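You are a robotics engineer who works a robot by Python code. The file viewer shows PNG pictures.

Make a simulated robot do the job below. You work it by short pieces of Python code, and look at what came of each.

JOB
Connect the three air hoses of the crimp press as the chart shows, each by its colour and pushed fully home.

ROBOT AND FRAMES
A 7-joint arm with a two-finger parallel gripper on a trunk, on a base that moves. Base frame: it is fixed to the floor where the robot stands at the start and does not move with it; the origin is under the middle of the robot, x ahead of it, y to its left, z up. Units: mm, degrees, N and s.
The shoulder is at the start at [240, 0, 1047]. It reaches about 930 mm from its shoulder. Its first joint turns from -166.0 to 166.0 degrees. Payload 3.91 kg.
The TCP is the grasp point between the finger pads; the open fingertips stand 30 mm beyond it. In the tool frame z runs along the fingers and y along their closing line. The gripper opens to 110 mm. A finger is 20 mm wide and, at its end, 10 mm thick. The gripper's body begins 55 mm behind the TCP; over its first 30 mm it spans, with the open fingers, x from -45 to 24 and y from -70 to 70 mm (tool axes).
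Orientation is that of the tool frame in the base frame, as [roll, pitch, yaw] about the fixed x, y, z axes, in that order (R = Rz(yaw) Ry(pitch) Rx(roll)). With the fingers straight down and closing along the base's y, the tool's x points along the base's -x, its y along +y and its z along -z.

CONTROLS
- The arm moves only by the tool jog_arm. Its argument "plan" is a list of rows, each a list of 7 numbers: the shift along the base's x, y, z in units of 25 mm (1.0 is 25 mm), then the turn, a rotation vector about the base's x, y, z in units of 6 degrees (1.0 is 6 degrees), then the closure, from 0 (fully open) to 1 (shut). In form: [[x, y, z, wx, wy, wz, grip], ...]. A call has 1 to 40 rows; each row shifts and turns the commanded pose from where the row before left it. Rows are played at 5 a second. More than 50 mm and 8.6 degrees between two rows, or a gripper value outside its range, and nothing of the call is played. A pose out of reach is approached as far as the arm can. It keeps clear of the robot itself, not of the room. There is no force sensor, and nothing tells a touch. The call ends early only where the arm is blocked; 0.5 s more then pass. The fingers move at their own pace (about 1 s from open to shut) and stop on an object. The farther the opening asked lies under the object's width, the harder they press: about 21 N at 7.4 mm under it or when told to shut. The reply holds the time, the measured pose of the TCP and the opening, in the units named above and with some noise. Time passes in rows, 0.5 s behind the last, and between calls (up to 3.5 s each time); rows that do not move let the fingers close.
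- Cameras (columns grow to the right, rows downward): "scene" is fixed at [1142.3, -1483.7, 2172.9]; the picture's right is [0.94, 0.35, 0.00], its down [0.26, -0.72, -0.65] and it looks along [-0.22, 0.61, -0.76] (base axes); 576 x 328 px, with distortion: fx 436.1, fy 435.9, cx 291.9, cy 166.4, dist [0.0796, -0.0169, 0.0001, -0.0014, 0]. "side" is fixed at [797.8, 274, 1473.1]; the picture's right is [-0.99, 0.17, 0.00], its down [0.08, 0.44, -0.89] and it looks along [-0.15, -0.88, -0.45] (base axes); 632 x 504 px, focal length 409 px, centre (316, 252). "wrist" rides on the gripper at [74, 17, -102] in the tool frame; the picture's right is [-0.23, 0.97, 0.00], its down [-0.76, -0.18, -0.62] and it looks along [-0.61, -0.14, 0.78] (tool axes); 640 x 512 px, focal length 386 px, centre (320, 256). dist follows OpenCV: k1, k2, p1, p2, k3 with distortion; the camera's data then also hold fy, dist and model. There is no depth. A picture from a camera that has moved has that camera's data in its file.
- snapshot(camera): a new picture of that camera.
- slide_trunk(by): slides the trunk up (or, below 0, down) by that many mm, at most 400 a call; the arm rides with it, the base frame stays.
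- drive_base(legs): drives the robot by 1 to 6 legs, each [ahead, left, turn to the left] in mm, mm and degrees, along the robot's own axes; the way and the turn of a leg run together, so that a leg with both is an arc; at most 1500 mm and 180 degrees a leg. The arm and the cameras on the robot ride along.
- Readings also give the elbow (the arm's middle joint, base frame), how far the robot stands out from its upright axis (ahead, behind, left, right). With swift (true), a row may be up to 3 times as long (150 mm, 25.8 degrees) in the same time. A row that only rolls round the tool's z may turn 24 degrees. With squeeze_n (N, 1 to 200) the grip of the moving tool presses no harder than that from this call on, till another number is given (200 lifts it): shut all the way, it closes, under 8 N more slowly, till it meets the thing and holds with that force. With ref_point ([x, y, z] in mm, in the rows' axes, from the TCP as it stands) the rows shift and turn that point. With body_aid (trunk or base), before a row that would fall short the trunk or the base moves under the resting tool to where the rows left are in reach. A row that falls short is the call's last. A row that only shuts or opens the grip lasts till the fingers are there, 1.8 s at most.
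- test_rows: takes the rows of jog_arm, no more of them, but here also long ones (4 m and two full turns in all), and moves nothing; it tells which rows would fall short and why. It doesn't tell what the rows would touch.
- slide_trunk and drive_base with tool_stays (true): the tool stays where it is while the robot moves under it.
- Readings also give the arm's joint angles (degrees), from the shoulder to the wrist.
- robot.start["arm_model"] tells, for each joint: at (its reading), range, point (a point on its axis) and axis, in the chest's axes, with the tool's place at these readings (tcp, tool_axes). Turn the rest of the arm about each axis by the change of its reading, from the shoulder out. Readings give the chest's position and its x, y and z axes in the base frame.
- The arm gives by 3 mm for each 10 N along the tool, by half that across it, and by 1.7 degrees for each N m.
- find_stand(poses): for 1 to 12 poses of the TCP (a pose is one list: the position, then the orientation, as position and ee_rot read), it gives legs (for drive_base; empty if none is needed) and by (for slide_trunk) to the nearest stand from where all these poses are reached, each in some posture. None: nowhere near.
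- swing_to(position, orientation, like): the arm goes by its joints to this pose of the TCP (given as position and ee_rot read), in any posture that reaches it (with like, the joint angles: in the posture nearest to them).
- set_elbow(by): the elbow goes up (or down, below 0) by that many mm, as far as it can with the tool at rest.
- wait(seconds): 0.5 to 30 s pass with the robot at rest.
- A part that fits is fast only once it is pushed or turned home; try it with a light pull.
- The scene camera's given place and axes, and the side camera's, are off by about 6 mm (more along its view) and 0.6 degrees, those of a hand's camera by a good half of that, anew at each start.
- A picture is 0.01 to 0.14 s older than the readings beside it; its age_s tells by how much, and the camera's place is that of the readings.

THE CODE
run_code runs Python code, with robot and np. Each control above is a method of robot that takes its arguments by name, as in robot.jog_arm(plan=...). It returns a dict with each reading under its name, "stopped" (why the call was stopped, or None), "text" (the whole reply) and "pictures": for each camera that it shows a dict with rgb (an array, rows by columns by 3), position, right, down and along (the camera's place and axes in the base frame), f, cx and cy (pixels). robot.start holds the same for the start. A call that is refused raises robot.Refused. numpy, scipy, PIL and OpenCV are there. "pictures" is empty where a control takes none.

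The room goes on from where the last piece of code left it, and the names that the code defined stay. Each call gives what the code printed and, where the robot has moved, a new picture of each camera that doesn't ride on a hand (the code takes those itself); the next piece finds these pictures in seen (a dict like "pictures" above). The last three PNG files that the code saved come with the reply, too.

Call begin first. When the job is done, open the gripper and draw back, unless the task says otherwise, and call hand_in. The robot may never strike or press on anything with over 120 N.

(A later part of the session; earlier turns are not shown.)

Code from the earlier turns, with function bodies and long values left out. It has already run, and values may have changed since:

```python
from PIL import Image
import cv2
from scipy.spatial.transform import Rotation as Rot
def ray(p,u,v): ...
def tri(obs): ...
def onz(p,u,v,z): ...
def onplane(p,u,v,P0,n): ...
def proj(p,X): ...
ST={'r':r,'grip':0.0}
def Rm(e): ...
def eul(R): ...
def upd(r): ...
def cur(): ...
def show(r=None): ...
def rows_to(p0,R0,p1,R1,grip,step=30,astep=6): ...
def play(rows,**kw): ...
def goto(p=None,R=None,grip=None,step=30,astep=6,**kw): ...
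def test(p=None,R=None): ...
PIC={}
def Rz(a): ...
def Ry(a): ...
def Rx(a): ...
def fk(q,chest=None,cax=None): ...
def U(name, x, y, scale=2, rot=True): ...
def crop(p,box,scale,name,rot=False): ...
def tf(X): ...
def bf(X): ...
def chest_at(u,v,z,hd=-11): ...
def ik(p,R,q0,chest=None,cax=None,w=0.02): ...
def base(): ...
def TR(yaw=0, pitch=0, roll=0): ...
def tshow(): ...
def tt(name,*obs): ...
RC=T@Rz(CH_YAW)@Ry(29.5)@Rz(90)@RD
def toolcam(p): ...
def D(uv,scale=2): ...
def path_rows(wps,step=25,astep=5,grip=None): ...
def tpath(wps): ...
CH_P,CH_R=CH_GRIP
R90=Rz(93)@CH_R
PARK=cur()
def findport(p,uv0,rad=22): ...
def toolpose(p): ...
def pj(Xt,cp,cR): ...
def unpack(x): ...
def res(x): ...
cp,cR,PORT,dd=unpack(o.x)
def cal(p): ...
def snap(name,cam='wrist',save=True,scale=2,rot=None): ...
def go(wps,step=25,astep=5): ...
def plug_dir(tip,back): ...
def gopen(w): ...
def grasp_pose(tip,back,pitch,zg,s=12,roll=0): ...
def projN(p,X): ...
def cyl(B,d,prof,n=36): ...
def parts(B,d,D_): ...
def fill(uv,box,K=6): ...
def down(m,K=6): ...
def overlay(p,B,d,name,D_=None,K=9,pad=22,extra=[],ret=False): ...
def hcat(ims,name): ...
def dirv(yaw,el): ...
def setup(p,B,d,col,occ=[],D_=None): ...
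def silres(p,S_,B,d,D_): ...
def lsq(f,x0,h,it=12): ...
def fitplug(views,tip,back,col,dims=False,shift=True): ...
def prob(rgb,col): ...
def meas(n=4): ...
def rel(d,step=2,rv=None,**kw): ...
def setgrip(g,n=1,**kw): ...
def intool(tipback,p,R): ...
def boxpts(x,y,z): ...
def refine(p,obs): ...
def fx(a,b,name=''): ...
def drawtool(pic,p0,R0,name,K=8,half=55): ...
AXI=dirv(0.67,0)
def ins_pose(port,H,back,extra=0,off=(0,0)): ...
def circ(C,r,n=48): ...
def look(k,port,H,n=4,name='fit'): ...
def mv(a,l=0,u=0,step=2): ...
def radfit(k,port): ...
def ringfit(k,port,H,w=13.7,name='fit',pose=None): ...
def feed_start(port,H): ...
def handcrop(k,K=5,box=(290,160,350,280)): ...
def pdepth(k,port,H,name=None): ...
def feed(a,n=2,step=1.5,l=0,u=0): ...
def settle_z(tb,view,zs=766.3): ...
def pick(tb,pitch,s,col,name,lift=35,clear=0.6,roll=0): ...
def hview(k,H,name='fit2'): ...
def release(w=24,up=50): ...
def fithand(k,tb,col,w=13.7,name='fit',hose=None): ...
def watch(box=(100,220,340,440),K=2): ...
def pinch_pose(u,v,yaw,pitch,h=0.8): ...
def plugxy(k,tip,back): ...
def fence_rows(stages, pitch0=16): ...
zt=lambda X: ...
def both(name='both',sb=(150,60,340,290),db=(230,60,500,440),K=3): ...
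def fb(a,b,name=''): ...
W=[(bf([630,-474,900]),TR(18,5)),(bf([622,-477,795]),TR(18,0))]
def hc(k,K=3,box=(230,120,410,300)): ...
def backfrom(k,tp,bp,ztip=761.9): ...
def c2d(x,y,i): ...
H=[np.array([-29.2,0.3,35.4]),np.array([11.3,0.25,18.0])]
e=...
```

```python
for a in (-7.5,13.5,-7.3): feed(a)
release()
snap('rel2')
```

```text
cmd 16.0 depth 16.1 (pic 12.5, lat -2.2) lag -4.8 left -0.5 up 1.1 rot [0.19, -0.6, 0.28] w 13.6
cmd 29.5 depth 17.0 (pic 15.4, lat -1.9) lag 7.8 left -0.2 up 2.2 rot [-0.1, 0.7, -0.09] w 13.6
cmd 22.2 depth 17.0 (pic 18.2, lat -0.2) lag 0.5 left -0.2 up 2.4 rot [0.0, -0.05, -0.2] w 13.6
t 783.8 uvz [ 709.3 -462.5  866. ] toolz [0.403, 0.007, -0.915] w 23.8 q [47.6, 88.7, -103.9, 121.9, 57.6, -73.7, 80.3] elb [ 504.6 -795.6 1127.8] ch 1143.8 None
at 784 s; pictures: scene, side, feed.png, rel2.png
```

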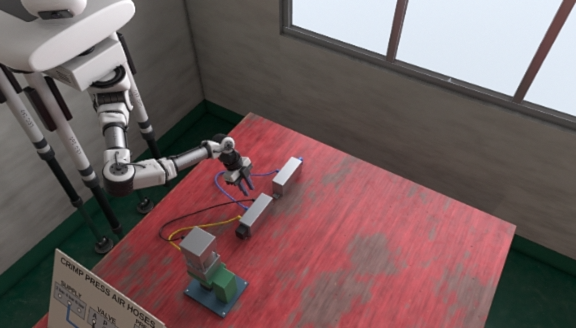

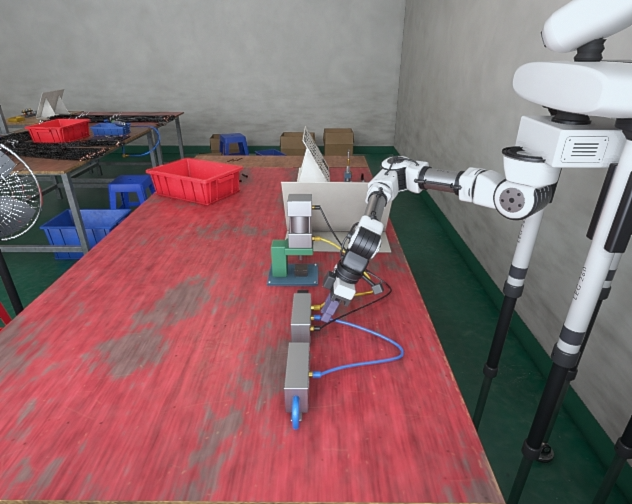

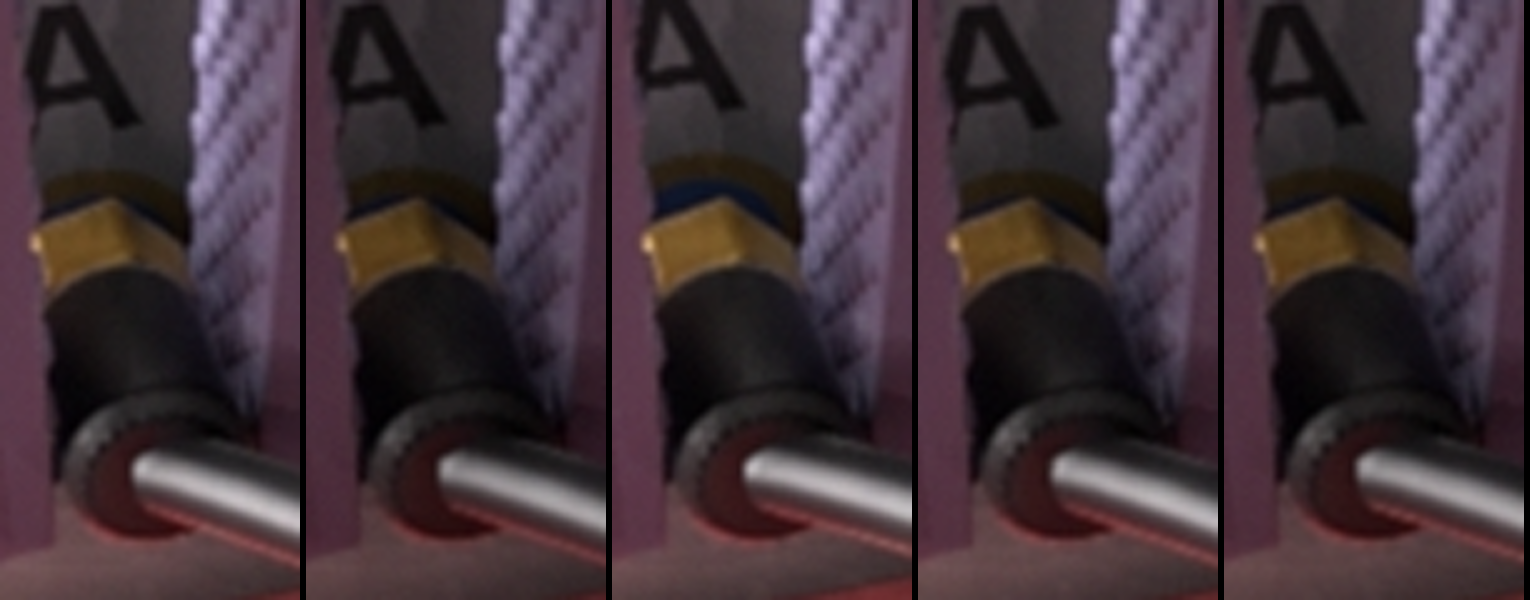

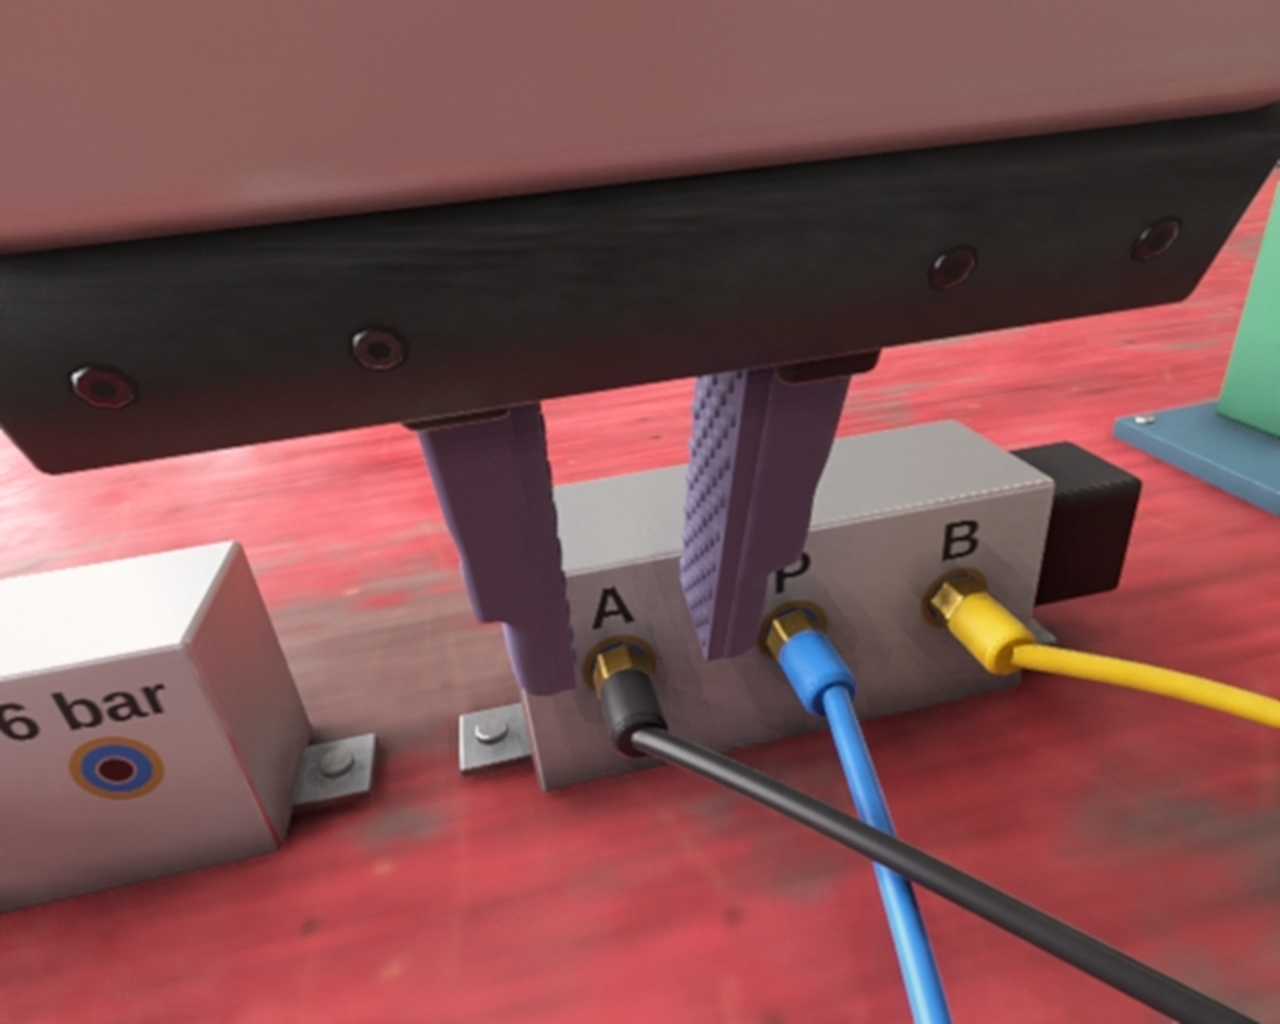

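```python
setgrip(gopen(4))
go([(bf([730,-462,900]),TR(30,10)),(bf([773,-462,882]),TR(90.7,0))],step=20,astep=7)
meas(2);snap('side1')
def zoomport(k,port,K=8,r=28):
    p=PIC[k];uv=projN(p,bf(PORT[port]-AXI*8)[None])[0];x0,y0=(uv-r).astype(int)
    im=cv2.resize(p['rgb'][max(y0,0):y0+2*r,max(x0,0):x0+2*r],None,fx=K,fy=K,interpolation=cv2.INTER_CUBIC);return np.ascontiguousarray(np.rot90(im,2))
hcat([zoomport('side1',q) for q in 'APB'],'zz')
```

```text
13 every row is in reach
t 787.9 uvz [ 773.7 -462.6  880.8] toolz [-0.005, 0.002, -1.0] w 3.5 q [36.1, 88.5, -100.5, 91.7, 88.5, -79.6, -35.0] elb [ 546.8 -738.7 1152.2] ch 1167.9 None
at 788 s; pictures: scene, side, side1.png
```

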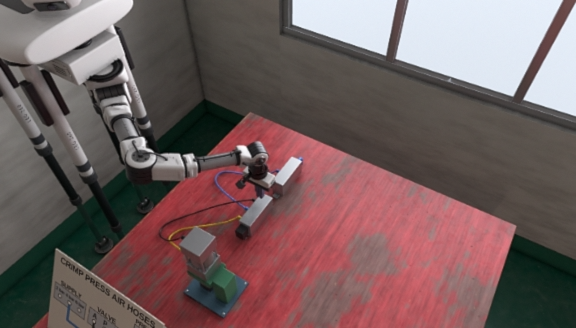

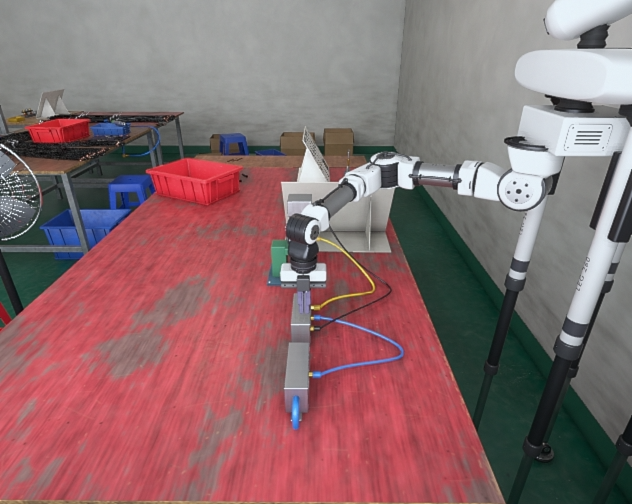

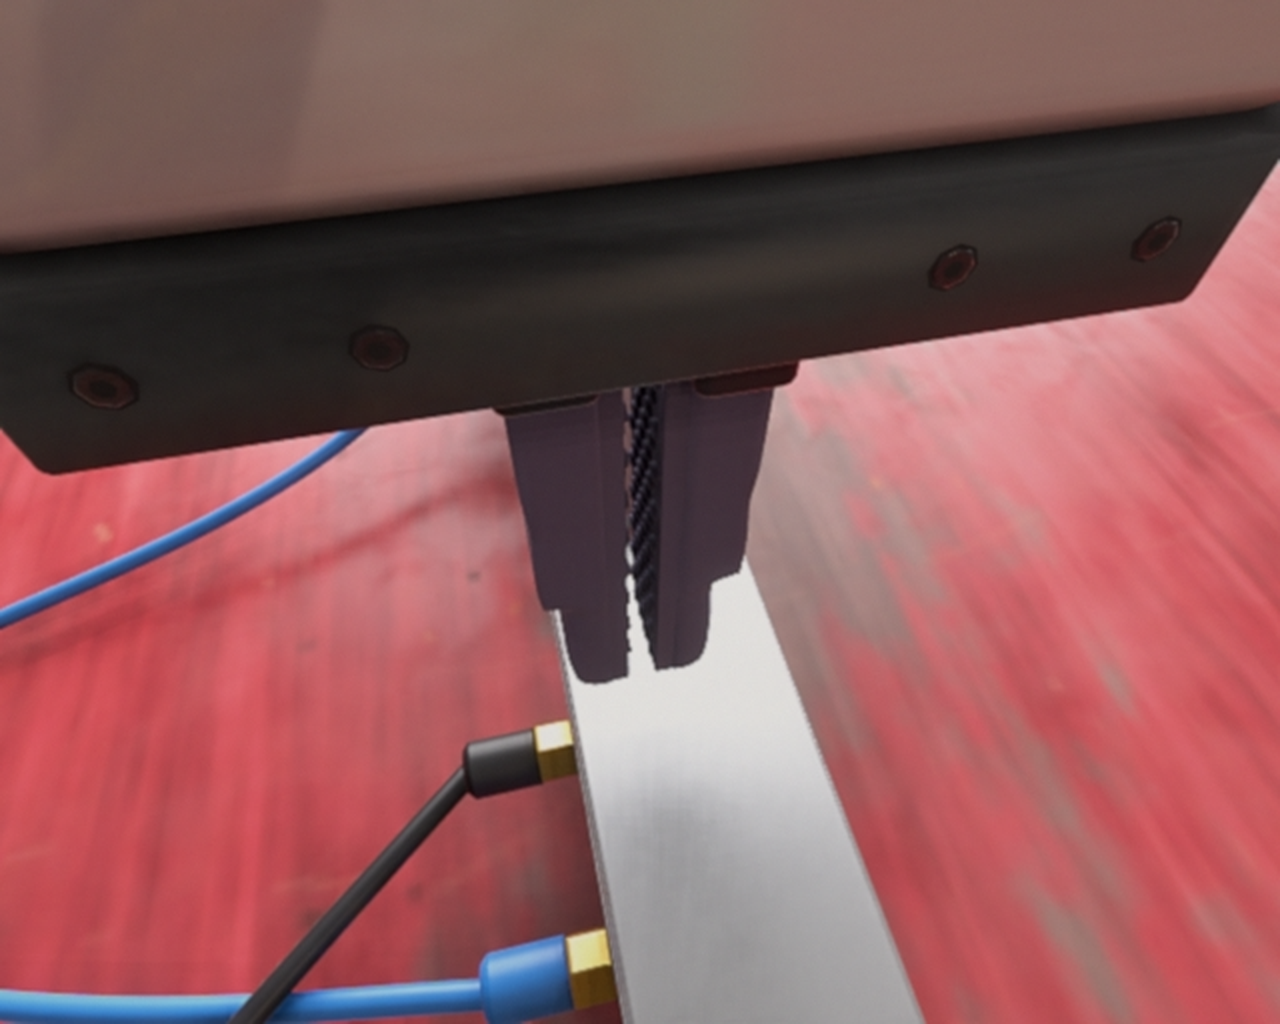

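```python
Image.fromarray(zoomport('side1','A',K=14,r=32)).save('za.png')
im=np.rot90(PIC['side1']['rgb'],2)
Image.fromarray(cv2.resize(np.ascontiguousarray(im[345:512,220:330]),None,fx=7,fy=7,interpolation=cv2.INTER_CUBIC)).save('zb.png')
print(tf(PIC['side1']['position']))
```

```text
[ 759.7 -538.4  985.7]
at 788 s; pictures: za.png, zb.png
```

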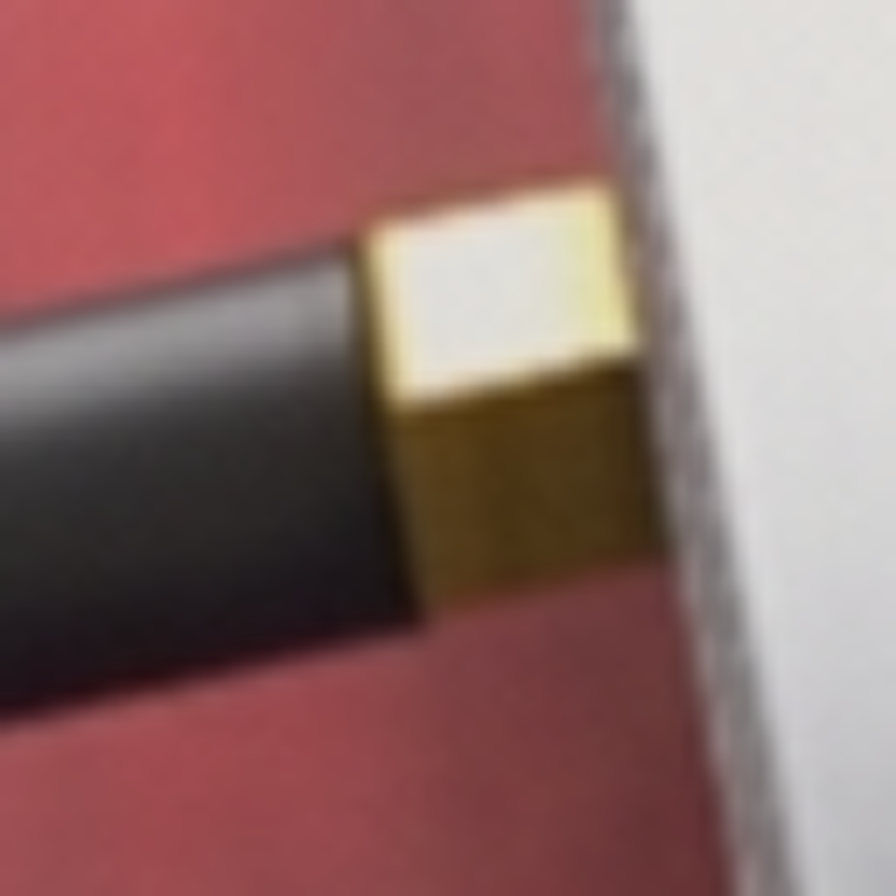

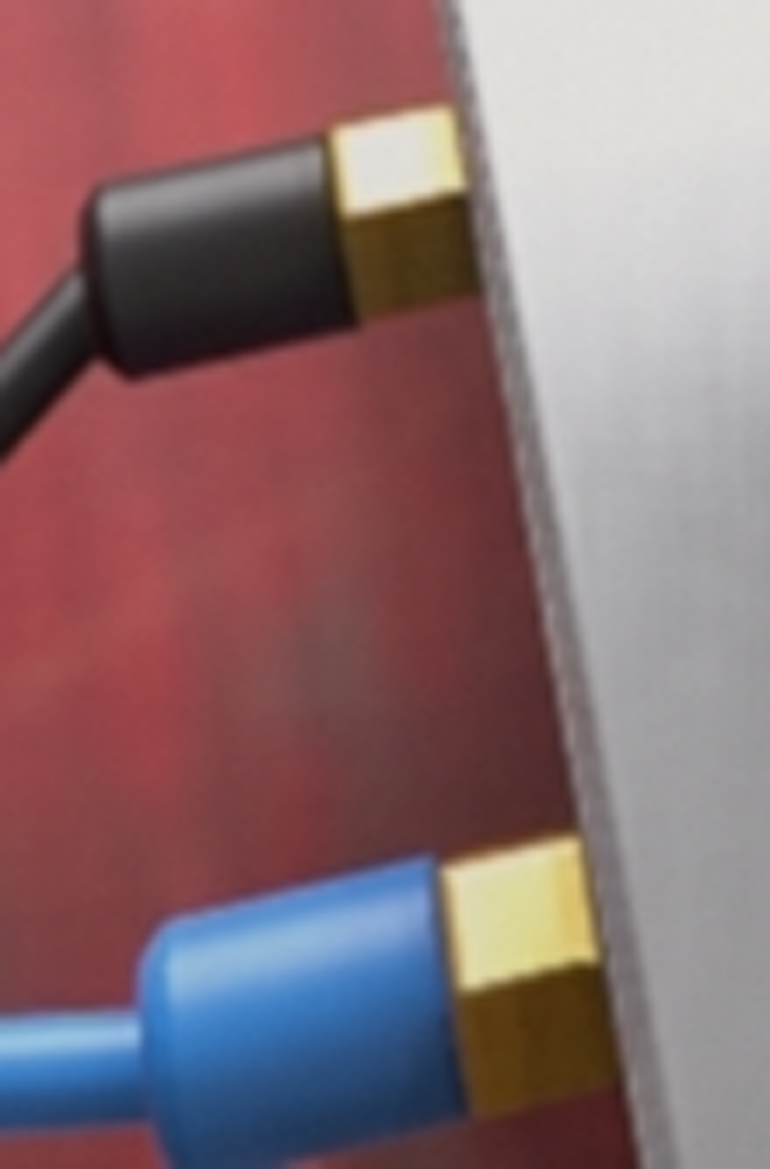

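```python
ims=[]
for q in 'APB':
    P0=PORT[q];goto(bf([P0[0]+10,P0[1]+8,872]),TR(90.7,0),step=12);meas(3);snap('s'+q,save=False);print(q,tf(PIC['s'+q]['position'])-P0)
    p=PIC['s'+q];uv=projN(p,bf(PORT[q]-AXI*10)[None])[0];x0,y0=(uv-[36,24]).astype(int)
    ims.append(np.ascontiguousarray(np.rot90(cv2.resize(p['rgb'][y0:y0+48,x0:x0+76],None,fx=10,fy=10,interpolation=cv2.INTER_CUBIC),2)))
Image.fromarray(np.vstack(ims)).save('zz.png')
```

```text
A [ -5.6 -66.8 177. ]
P [ -3.4 -67.7 176.4]
B [ -6.1 -67.7 176.5]
at 795 s; pictures: scene, side, zz.png
```

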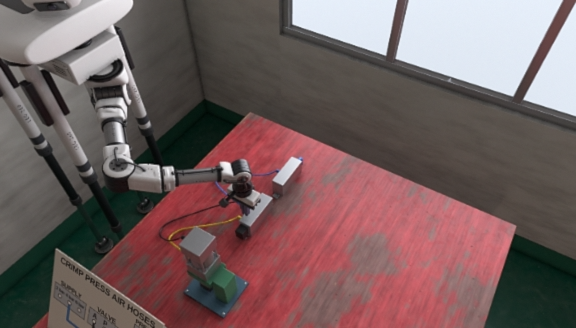

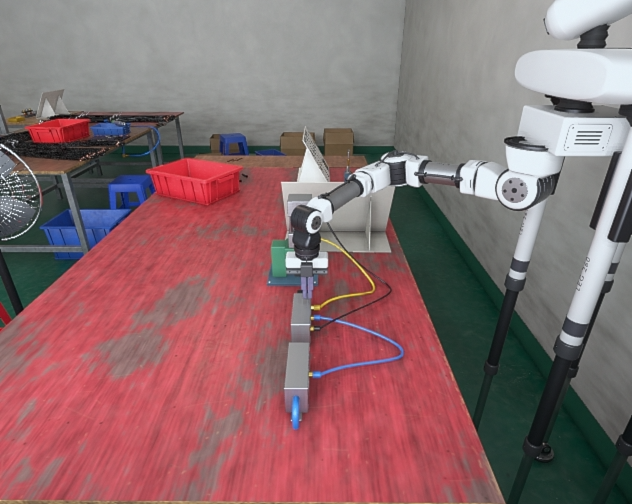

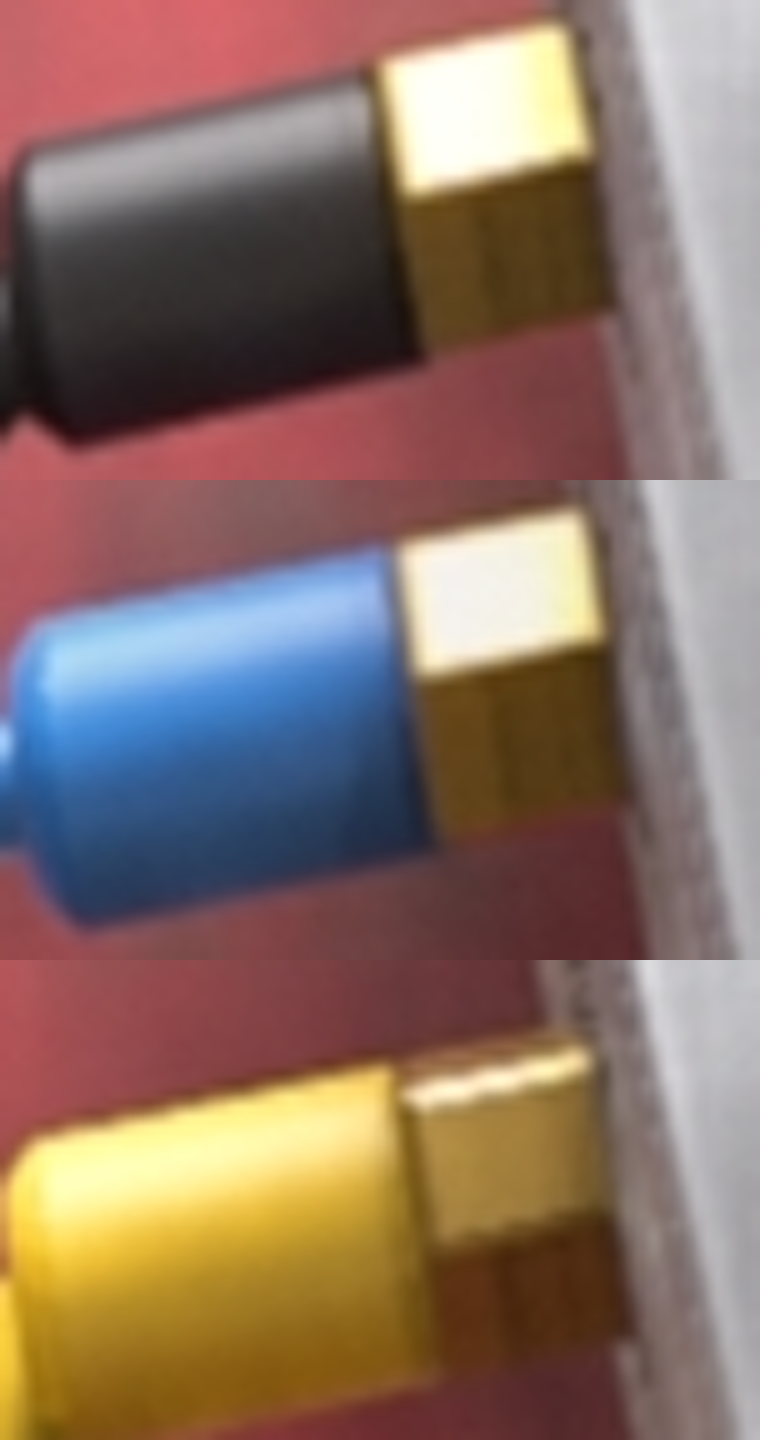

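```python
tipA=PORT['A']+AXI*18;backA=PORT['A']-AXI*26.2
gp,R,G,yaw,el=grasp_pose(tipA,backA,18,26,s=10.3);print(tf(gp),yaw,el)
go([(bf([745,-500,900]),TR(45,8)),(gp-R[:,2]*55,R)],step=20,astep=7)
setgrip(gopen(22))
goto(gp-R[:,2]*18,R,step=6);t,_=meas(3);err=tf(gp-R[:,2]*18-t);print(err)
rel(tf(R[:,2]*18)+err*0.5,step=3);t,Rg=meas(3);print(tf(t),intool([tipA,backA],t,Rg));snap('ra1')
```

```text
[ 735.3 -462.9  823.9] 0.6699999999999461 0.0
12 every row is in reach
t 798.0 uvz [ 719.1 -465.   875.1] toolz [0.312, 0.004, -0.95] w 3.5 q [47.4, 82.3, -99.3, 116.8, 61.6, -79.3, 72.2] elb [ 505.  -791.3 1105.8] ch 1160.7 None
[-0.4 -2.1 -0.1]
[ 735.5 -461.1  822.2] [array([-32.7,  -1.8,  34.6]), array([ 9.4, -1.7, 21.1])]
at 804 s; pictures: scene, side, ra1.png
```

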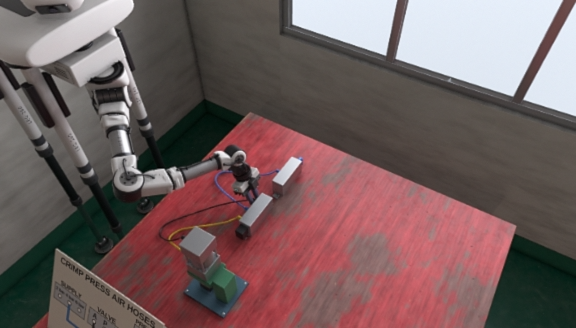

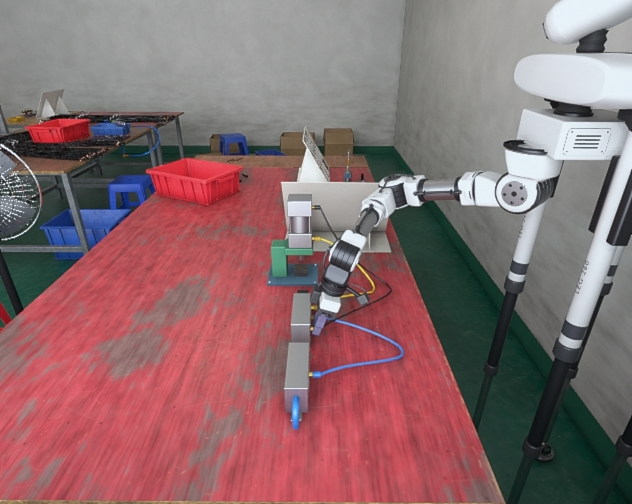

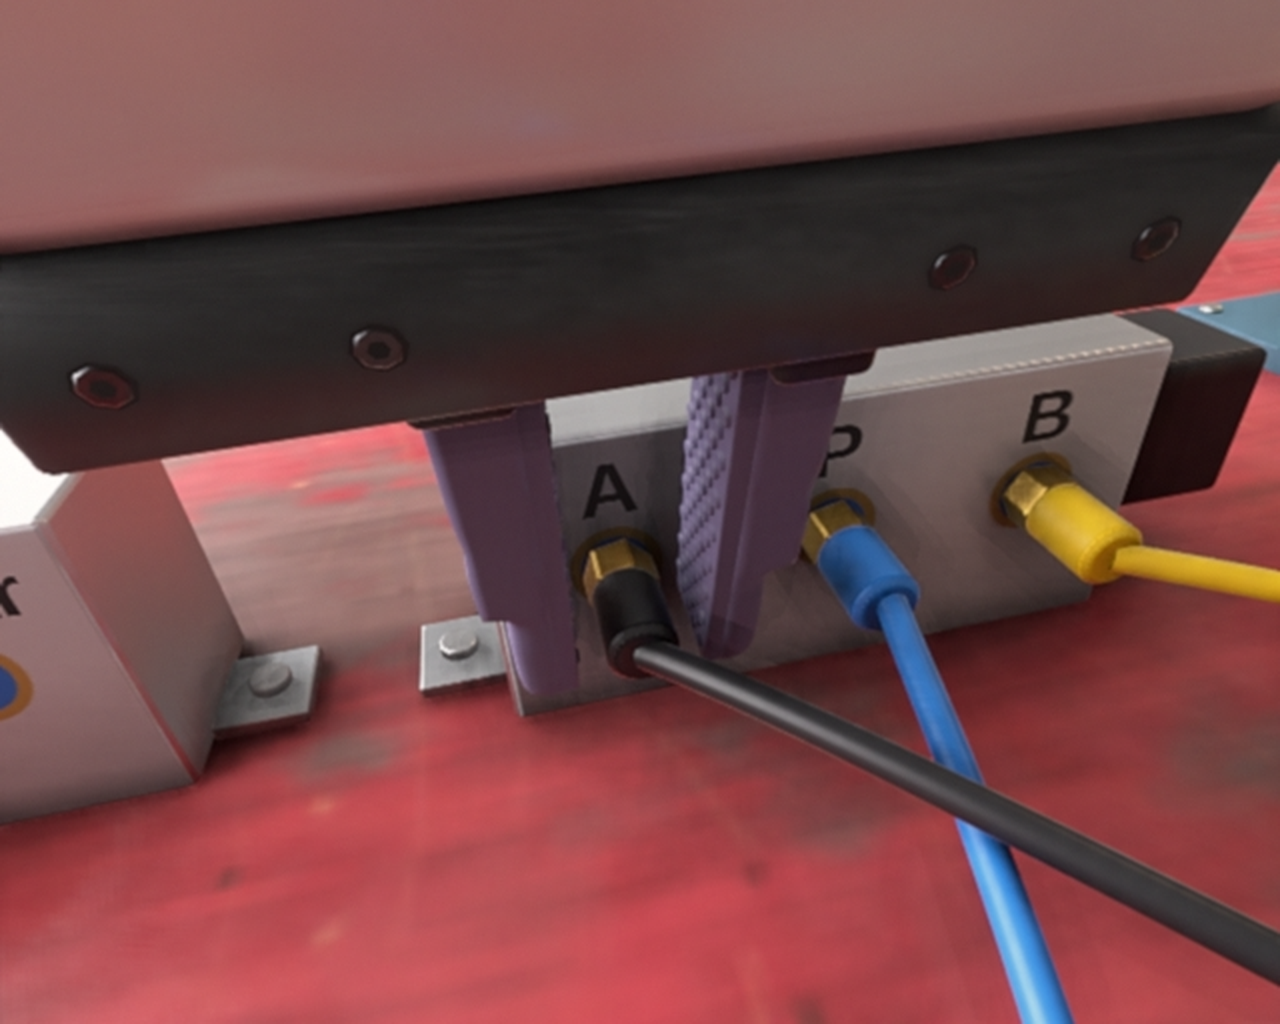

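```python
setgrip(gopen(17));setgrip(1.0);t,Rg=meas(4);H3=intool([tipA,backA],t,Rg);print(H3,ST['r']['width'])
feed_start('A',H3)
for a in (0.01,5,4,-9,-3.7): feed(a)
```

```text
[array([-32.7,  -1.8,  34.7]), array([ 9.4, -1.7, 21.3])] 13.7
cmd 0.0 depth 18.0 (pic 18.0, lat 1.9) lag 0.0 left -0.0 up 0.0 rot [-0.02, -0.0, -0.01] w 13.7
cmd 5.0 depth 18.1 (pic 18.3, lat 1.9) lag 4.9 left -1.2 up -0.3 rot [-0.12, 0.55, -0.04] w 13.7
cmd 9.0 depth 18.2 (pic 18.1, lat 2.0) lag 8.8 left -1.2 up -0.5 rot [-0.23, 1.05, 0.03] w 13.9
cmd 0.0 depth 18.2 (pic 18.4, lat 1.9) lag -0.2 left -1.1 up -0.1 rot [-0.02, 0.15, -0.01] w 13.9
cmd -3.7 depth 18.2 (pic 18.7, lat 1.9) lag -3.9 left -1.2 up 0.1 rot [0.03, -0.4, -0.05] w 14.0
at 815 s; pictures: scene, side, feed.png
```

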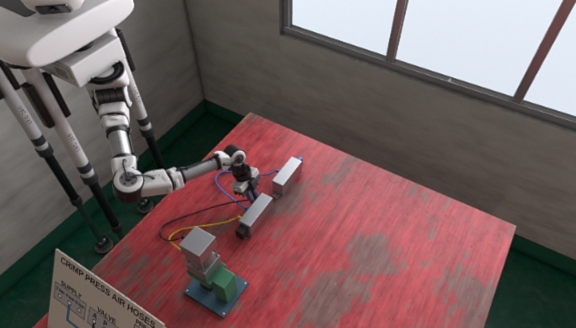

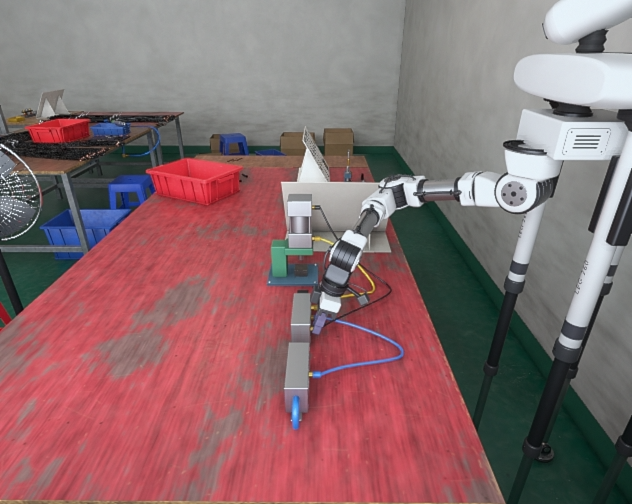

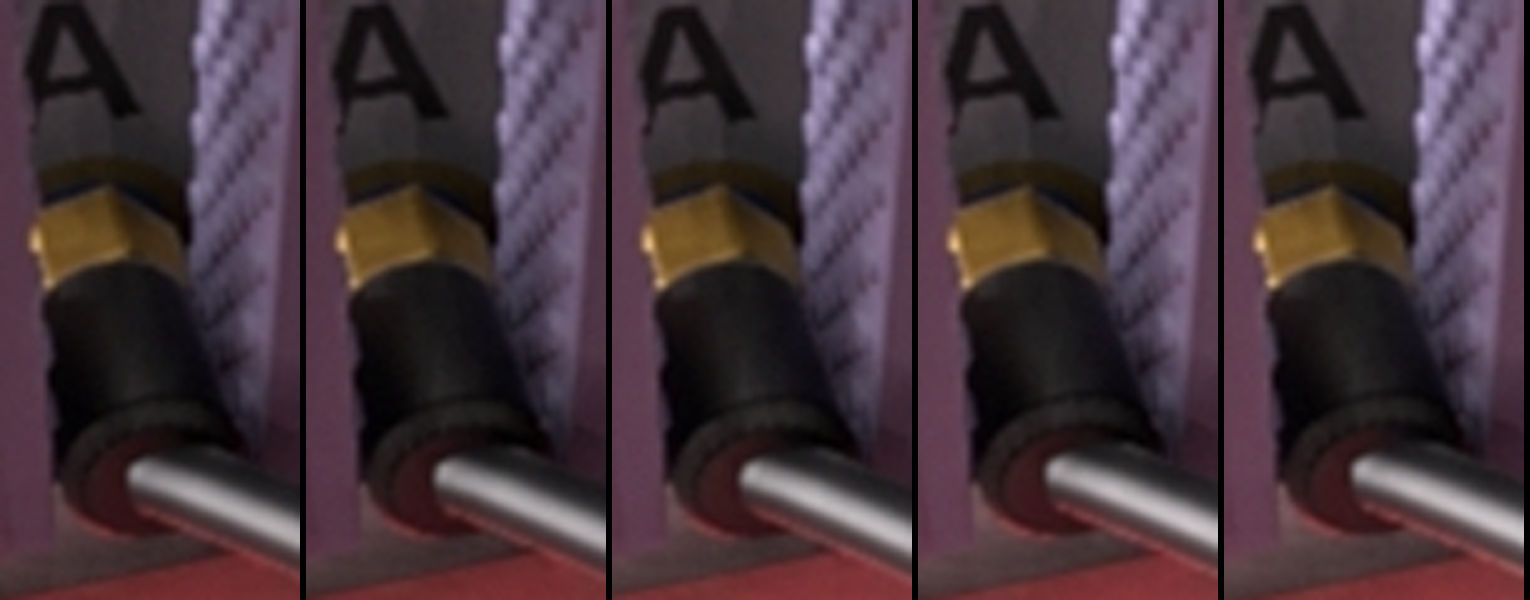

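```python
for a in (10.7,-7): feed(a)
release()
go([(bf([660,-462,1000]),TR(0,10)),(bf([560,-600,1150]),TR(0,0))],step=25)
meas(2);snap('ov1');both('b1',sb=(40,100,320,328),db=(230,150,500,440))
```

```text
cmd 7.0 depth 18.2 (pic 18.6, lat 1.9) lag 6.9 left -1.2 up -0.2 rot [-0.22, 0.9, -0.17] w 13.5
cmd 0.0 depth 18.2 (pic 18.4, lat 1.9) lag -0.2 left -1.2 up -0.1 rot [-0.12, 0.15, -0.14] w 13.4
t 821.5 uvz [ 713.4 -462.7  870.4] toolz [0.309, 0.003, -0.951] w 23.4 q [47.5, 80.4, -98.9, 117.4, 60.2, -80.9, 72.4] elb [ 501.2 -792.  1095.2] ch 1160.6 None
10 every row is in reach
t 825.2 uvz [ 561.3 -598.7 1149. ] toolz [-0.005, -0.002, -1.0] w 23.4 q [75.4, 104.6, -61.5, 126.8, 119.5, -102.8, 58.3] elb [ 354.6 -879.6 1257.5] ch 1151.7 None
at 826 s; pictures: scene, side, feed.png, ov1.png, b1.png
```

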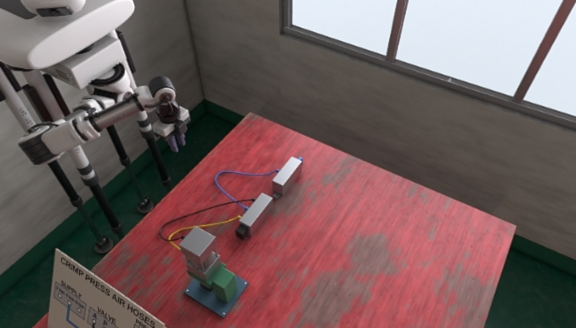

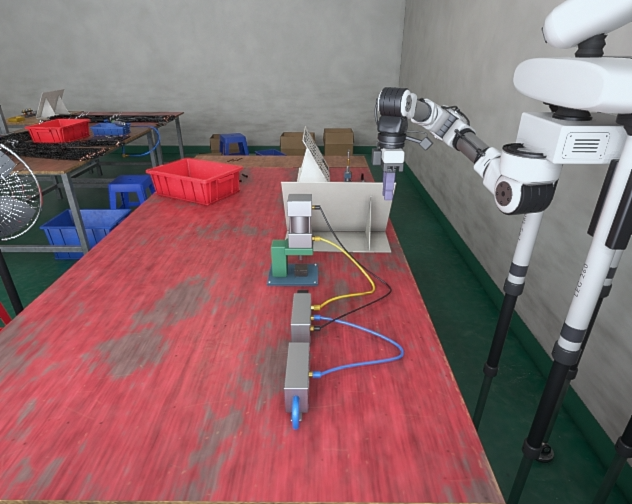

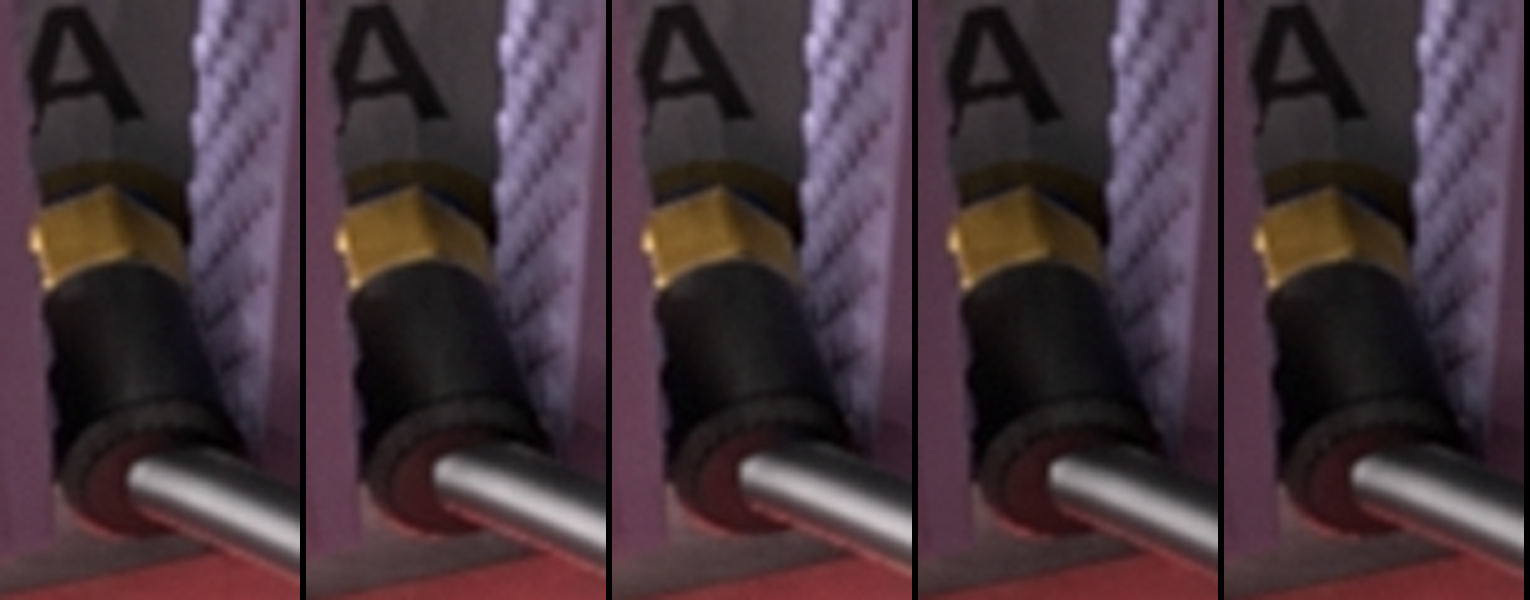

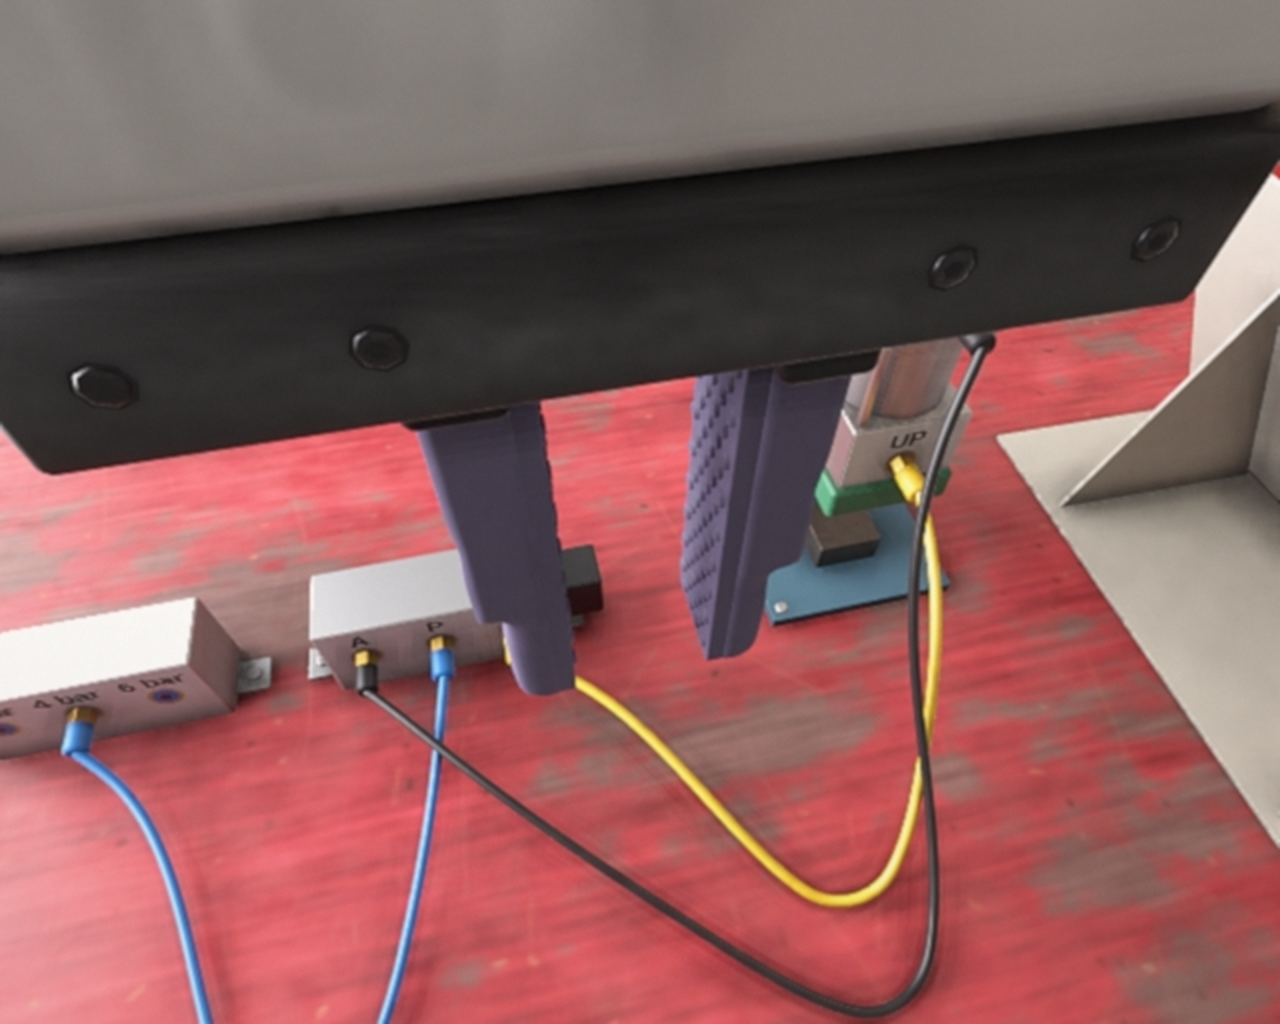

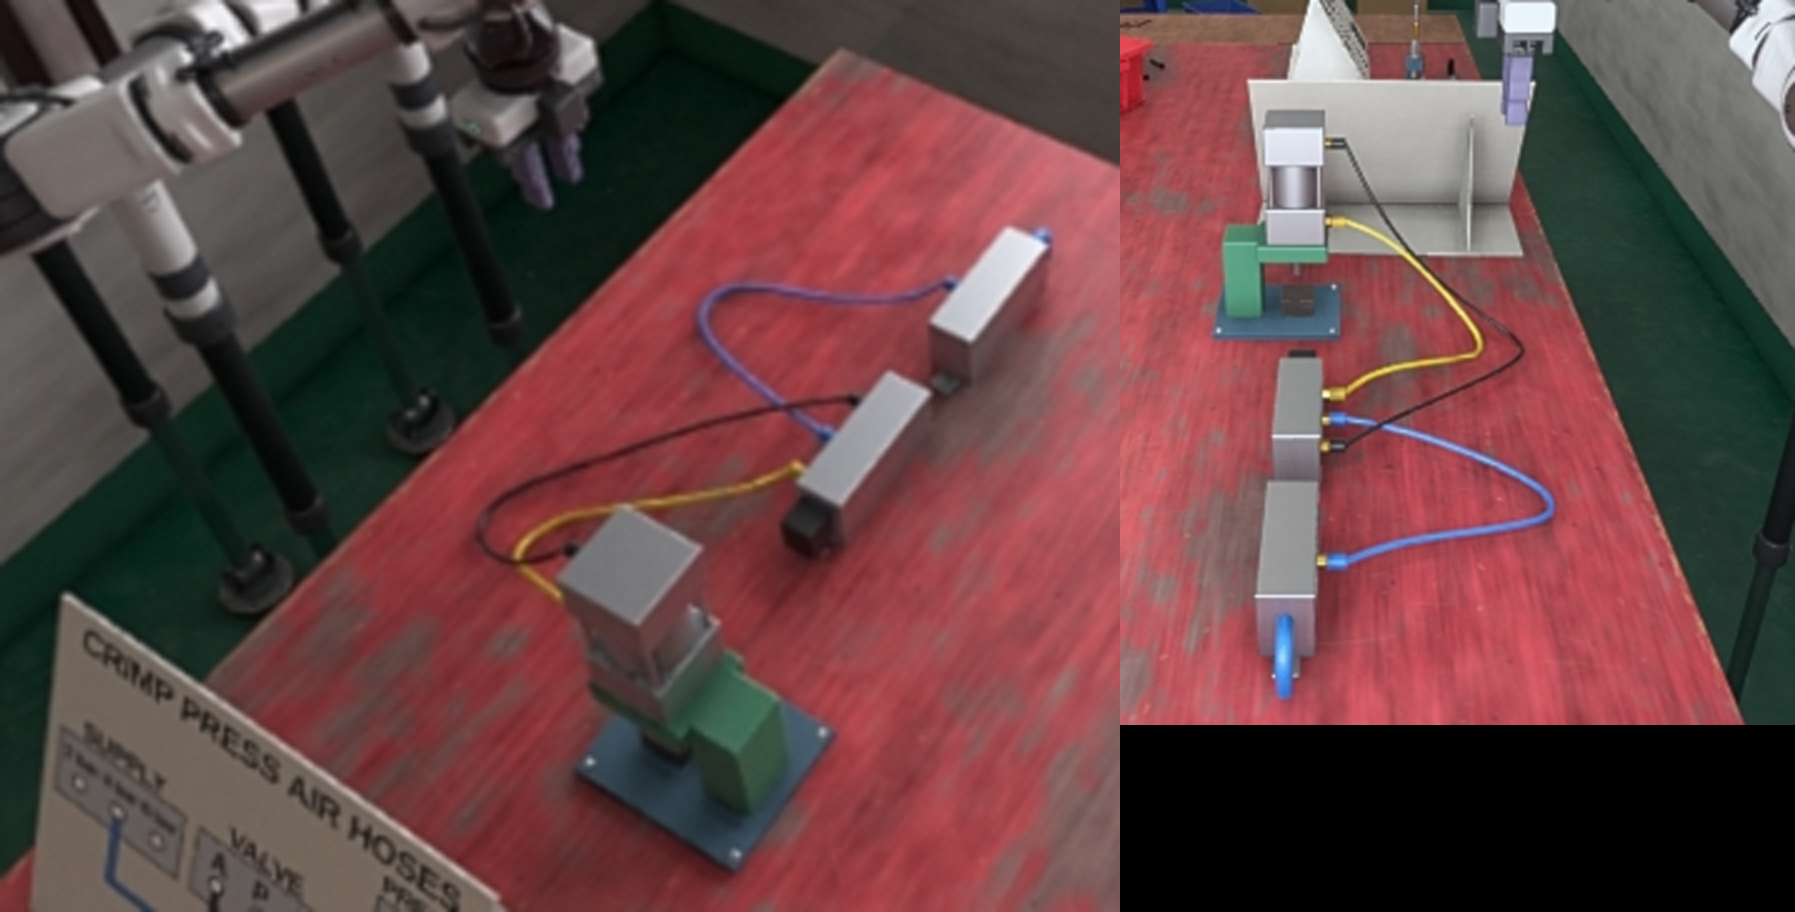

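```python
print(robot.start['arm_model'])
print(CH_P,tf(CH_P),PARK,tf(PARK))
FL=Rz(180);RP=R90@FL;RC=CH_R@FL
print(tf(RP[:,2]),tf(RP[:,0]),tf(RC[:,2]),tf(RC[:,0]))
def ltest(wps):
    p0,R0=cur();rows=[]
    for p,R in wps:
        rv=Rot.from_matrix(R@R0.T).as_rotvec(degrees=True);rows.append([*((p-p0)/25),*(rv/6),ST['grip']]);p0,R0=p,R
    print(robot.test_rows(plan=[[float(x) for x in r] for r in rows])['text'])
W=[(bf([620,-900,1170]),RP),(PARK-RP[:,2]*100,RP),(PARK,RP),(bf([670,-1050,1030]),RP),(bf([470,-1060,1030]),RP),(bf([470,-1060,1030]),RC),(bf([440,-900,1030]),RC),(bf([440,-600,1030]),RC),(bf([440,-600,1003]),RC),(bf([624,-600,1003]),RC),(bf([624,-600,1003])-RC[:,2]*80,RC)]
ltest(W)
fb((712,295),(1552,505),'blue apex');fb((487,512),(1523,350),'black apex');fb((528,543),(1480,350),'yellow apex')
```

```text
{'at': [18.98, 123.27, 48.01, 102.68, 43.35, 115.15, 34.29], 'range': [[-164.0, 164.0], [-66.0, 124.0], [-147.0, 147.0], [2.0, 147.0], [-164.0, 164.0], [-115.0, 115.0], [-172.0, 172.0]], 'point': [[100.0, 0.0, 100.0], [100.0, 0.0, 0.0], [185.4, -29.4, 59.2], [363.9, -118.5, 217.2], [300.3, -191.0, 289.4], [117.2, -315.8, 393.5], [117.2, -315.8, 323.5]], 'axis': [[0.0, 0.0, -1.0], [-0.3252, -0.9457, 0.0], [0.7906, -0.2719, 0.5486], [0.1681, -0.7652, -0.6214], [-0.748, -0.5096, 0.4252], [0.563, -0.8265, -0.0002], [-0.0003, 0.0001, -1.0]], 'slides': [False, False, False, False, False, False, False], 'tcp': [117.2, -315.8, 188.5], 'tool_axes': [[-1.0, 0.0004, 0.0003], [0.0004, 1.0, 0.0001], [-0.0003, 0.0001, -1.0]]}
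Traceback (most recent call last):
  File "code147", line 2, in <module>
    print(CH_P,tf(CH_P),PARK,tf(PARK))
                             ~~^^^^^^
  File "code11", line 8, in tf
    def tf(X): return T.T@np.array(X,float)   # base -> table axes
                          ~~~~~~~~^^^^^^^^^
ValueError: setting an array element with a sequence. The requested array has an inhomogeneous shape after 2 dimensions. The detected shape was (2, 3) + inhomogeneous part.
at 826 s; pictures: none, as the robot has not moved
```

```python
print(CH_P,tf(CH_P),PARK)
PK,PKR=PARK
FL=Rz(180);RP=PKR@FL;RC=CH_R@FL
print(tf(PK),tf(RP[:,2]),tf(RP[:,0]),tf(RC[:,2]),tf(RC[:,0]))
def ltest(wps):
    p0,R0=cur();rows=[]
    for p,R in wps:
        rv=Rot.from_matrix(R@R0.T).as_rotvec(degrees=True);rows.append([*((p-p0)/25),*(rv/6),ST['grip']]);p0,R0=p,R
    print(robot.test_rows(plan=[[float(x) for x in r] for r in rows])['text'])
W=[(bf([620,-900,1170]),RP),(PK-RP[:,2]*100,RP),(PK,RP),(bf([670,-1050,1030]),RP),(bf([470,-1060,1030]),RP),(bf([470,-1060,1030]),RC),(bf([440,-900,1030]),RC),(bf([440,-600,1030]),RC),(bf([440,-600,1003]),RC),(bf([624,-600,1003]),RC),(bf([624,-600,1003])-RC[:,2]*80,RC)]
ltest(W)
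fb((712,295),(1552,505),'blue apex');fb((487,512),(1523,350),'black apex');fb((528,543),(1480,350),'yellow apex')
```

```text
[ 535.8 -712.5 1002.4] [ 661.9 -597.2 1002.4] (array([  457.7, -1158.2,  1002.4]), array([[ 1. , -0.2, -0.1],
       [-0.2, -0.8, -0.5],
       [ 0. ,  0.5, -0.9]]))
[  670.3 -1049.6  1002.4] [-0.  -0.5 -0.9] [-1.  0. -0.] [-0.5  0.  -0.9] [ 0.1  1.  -0. ]
every row is in reach
blue apex [ 516.6 -412.9  763.6] [2.3 2.3]
black apex [ 499.3 -728.9  755.2] [1.1 1.1]
yellow apex [ 554.4 -733.1  752.6] [1.9 1.9]
at 826 s; pictures: scene, side
```

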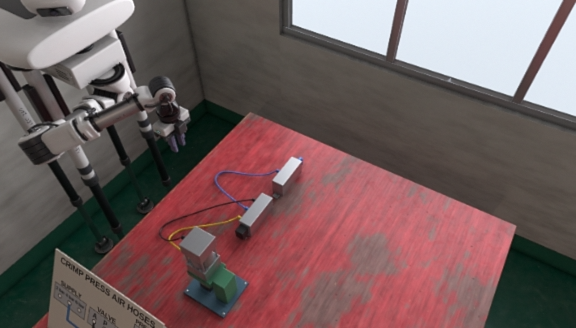

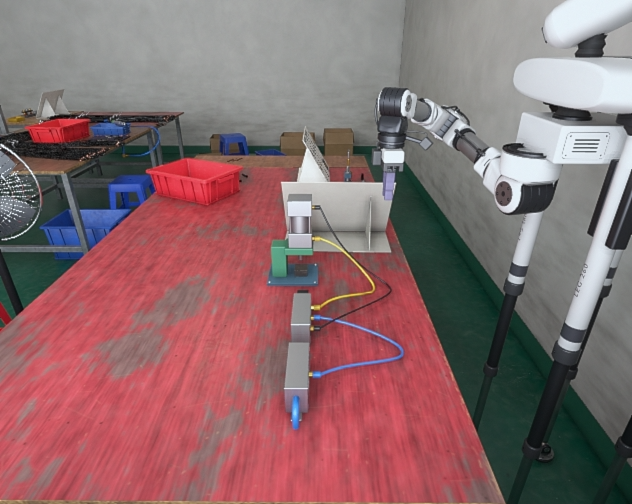

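```python
setgrip(gopen(44))
go([(bf([620,-880,1170]),RP),(PK-RP[:,2]*110,RP)],step=25)
meas(2);snap('pk1');snap('sc','scene',scale=2)
```

```text
11 every row is in reach
t 830.5 uvz [ 670.5 -995.1 1098.6] toolz [0.002, -0.496, -0.869] w 43.7 q [83.6, 105.2, -87.2, 88.4, 75.4, -95.4, 4.1] elb [ 312.3 -896.1 1248.5] ch 1151.7 None
at 831 s; pictures: scene, side, pk1.png, sc.png
```

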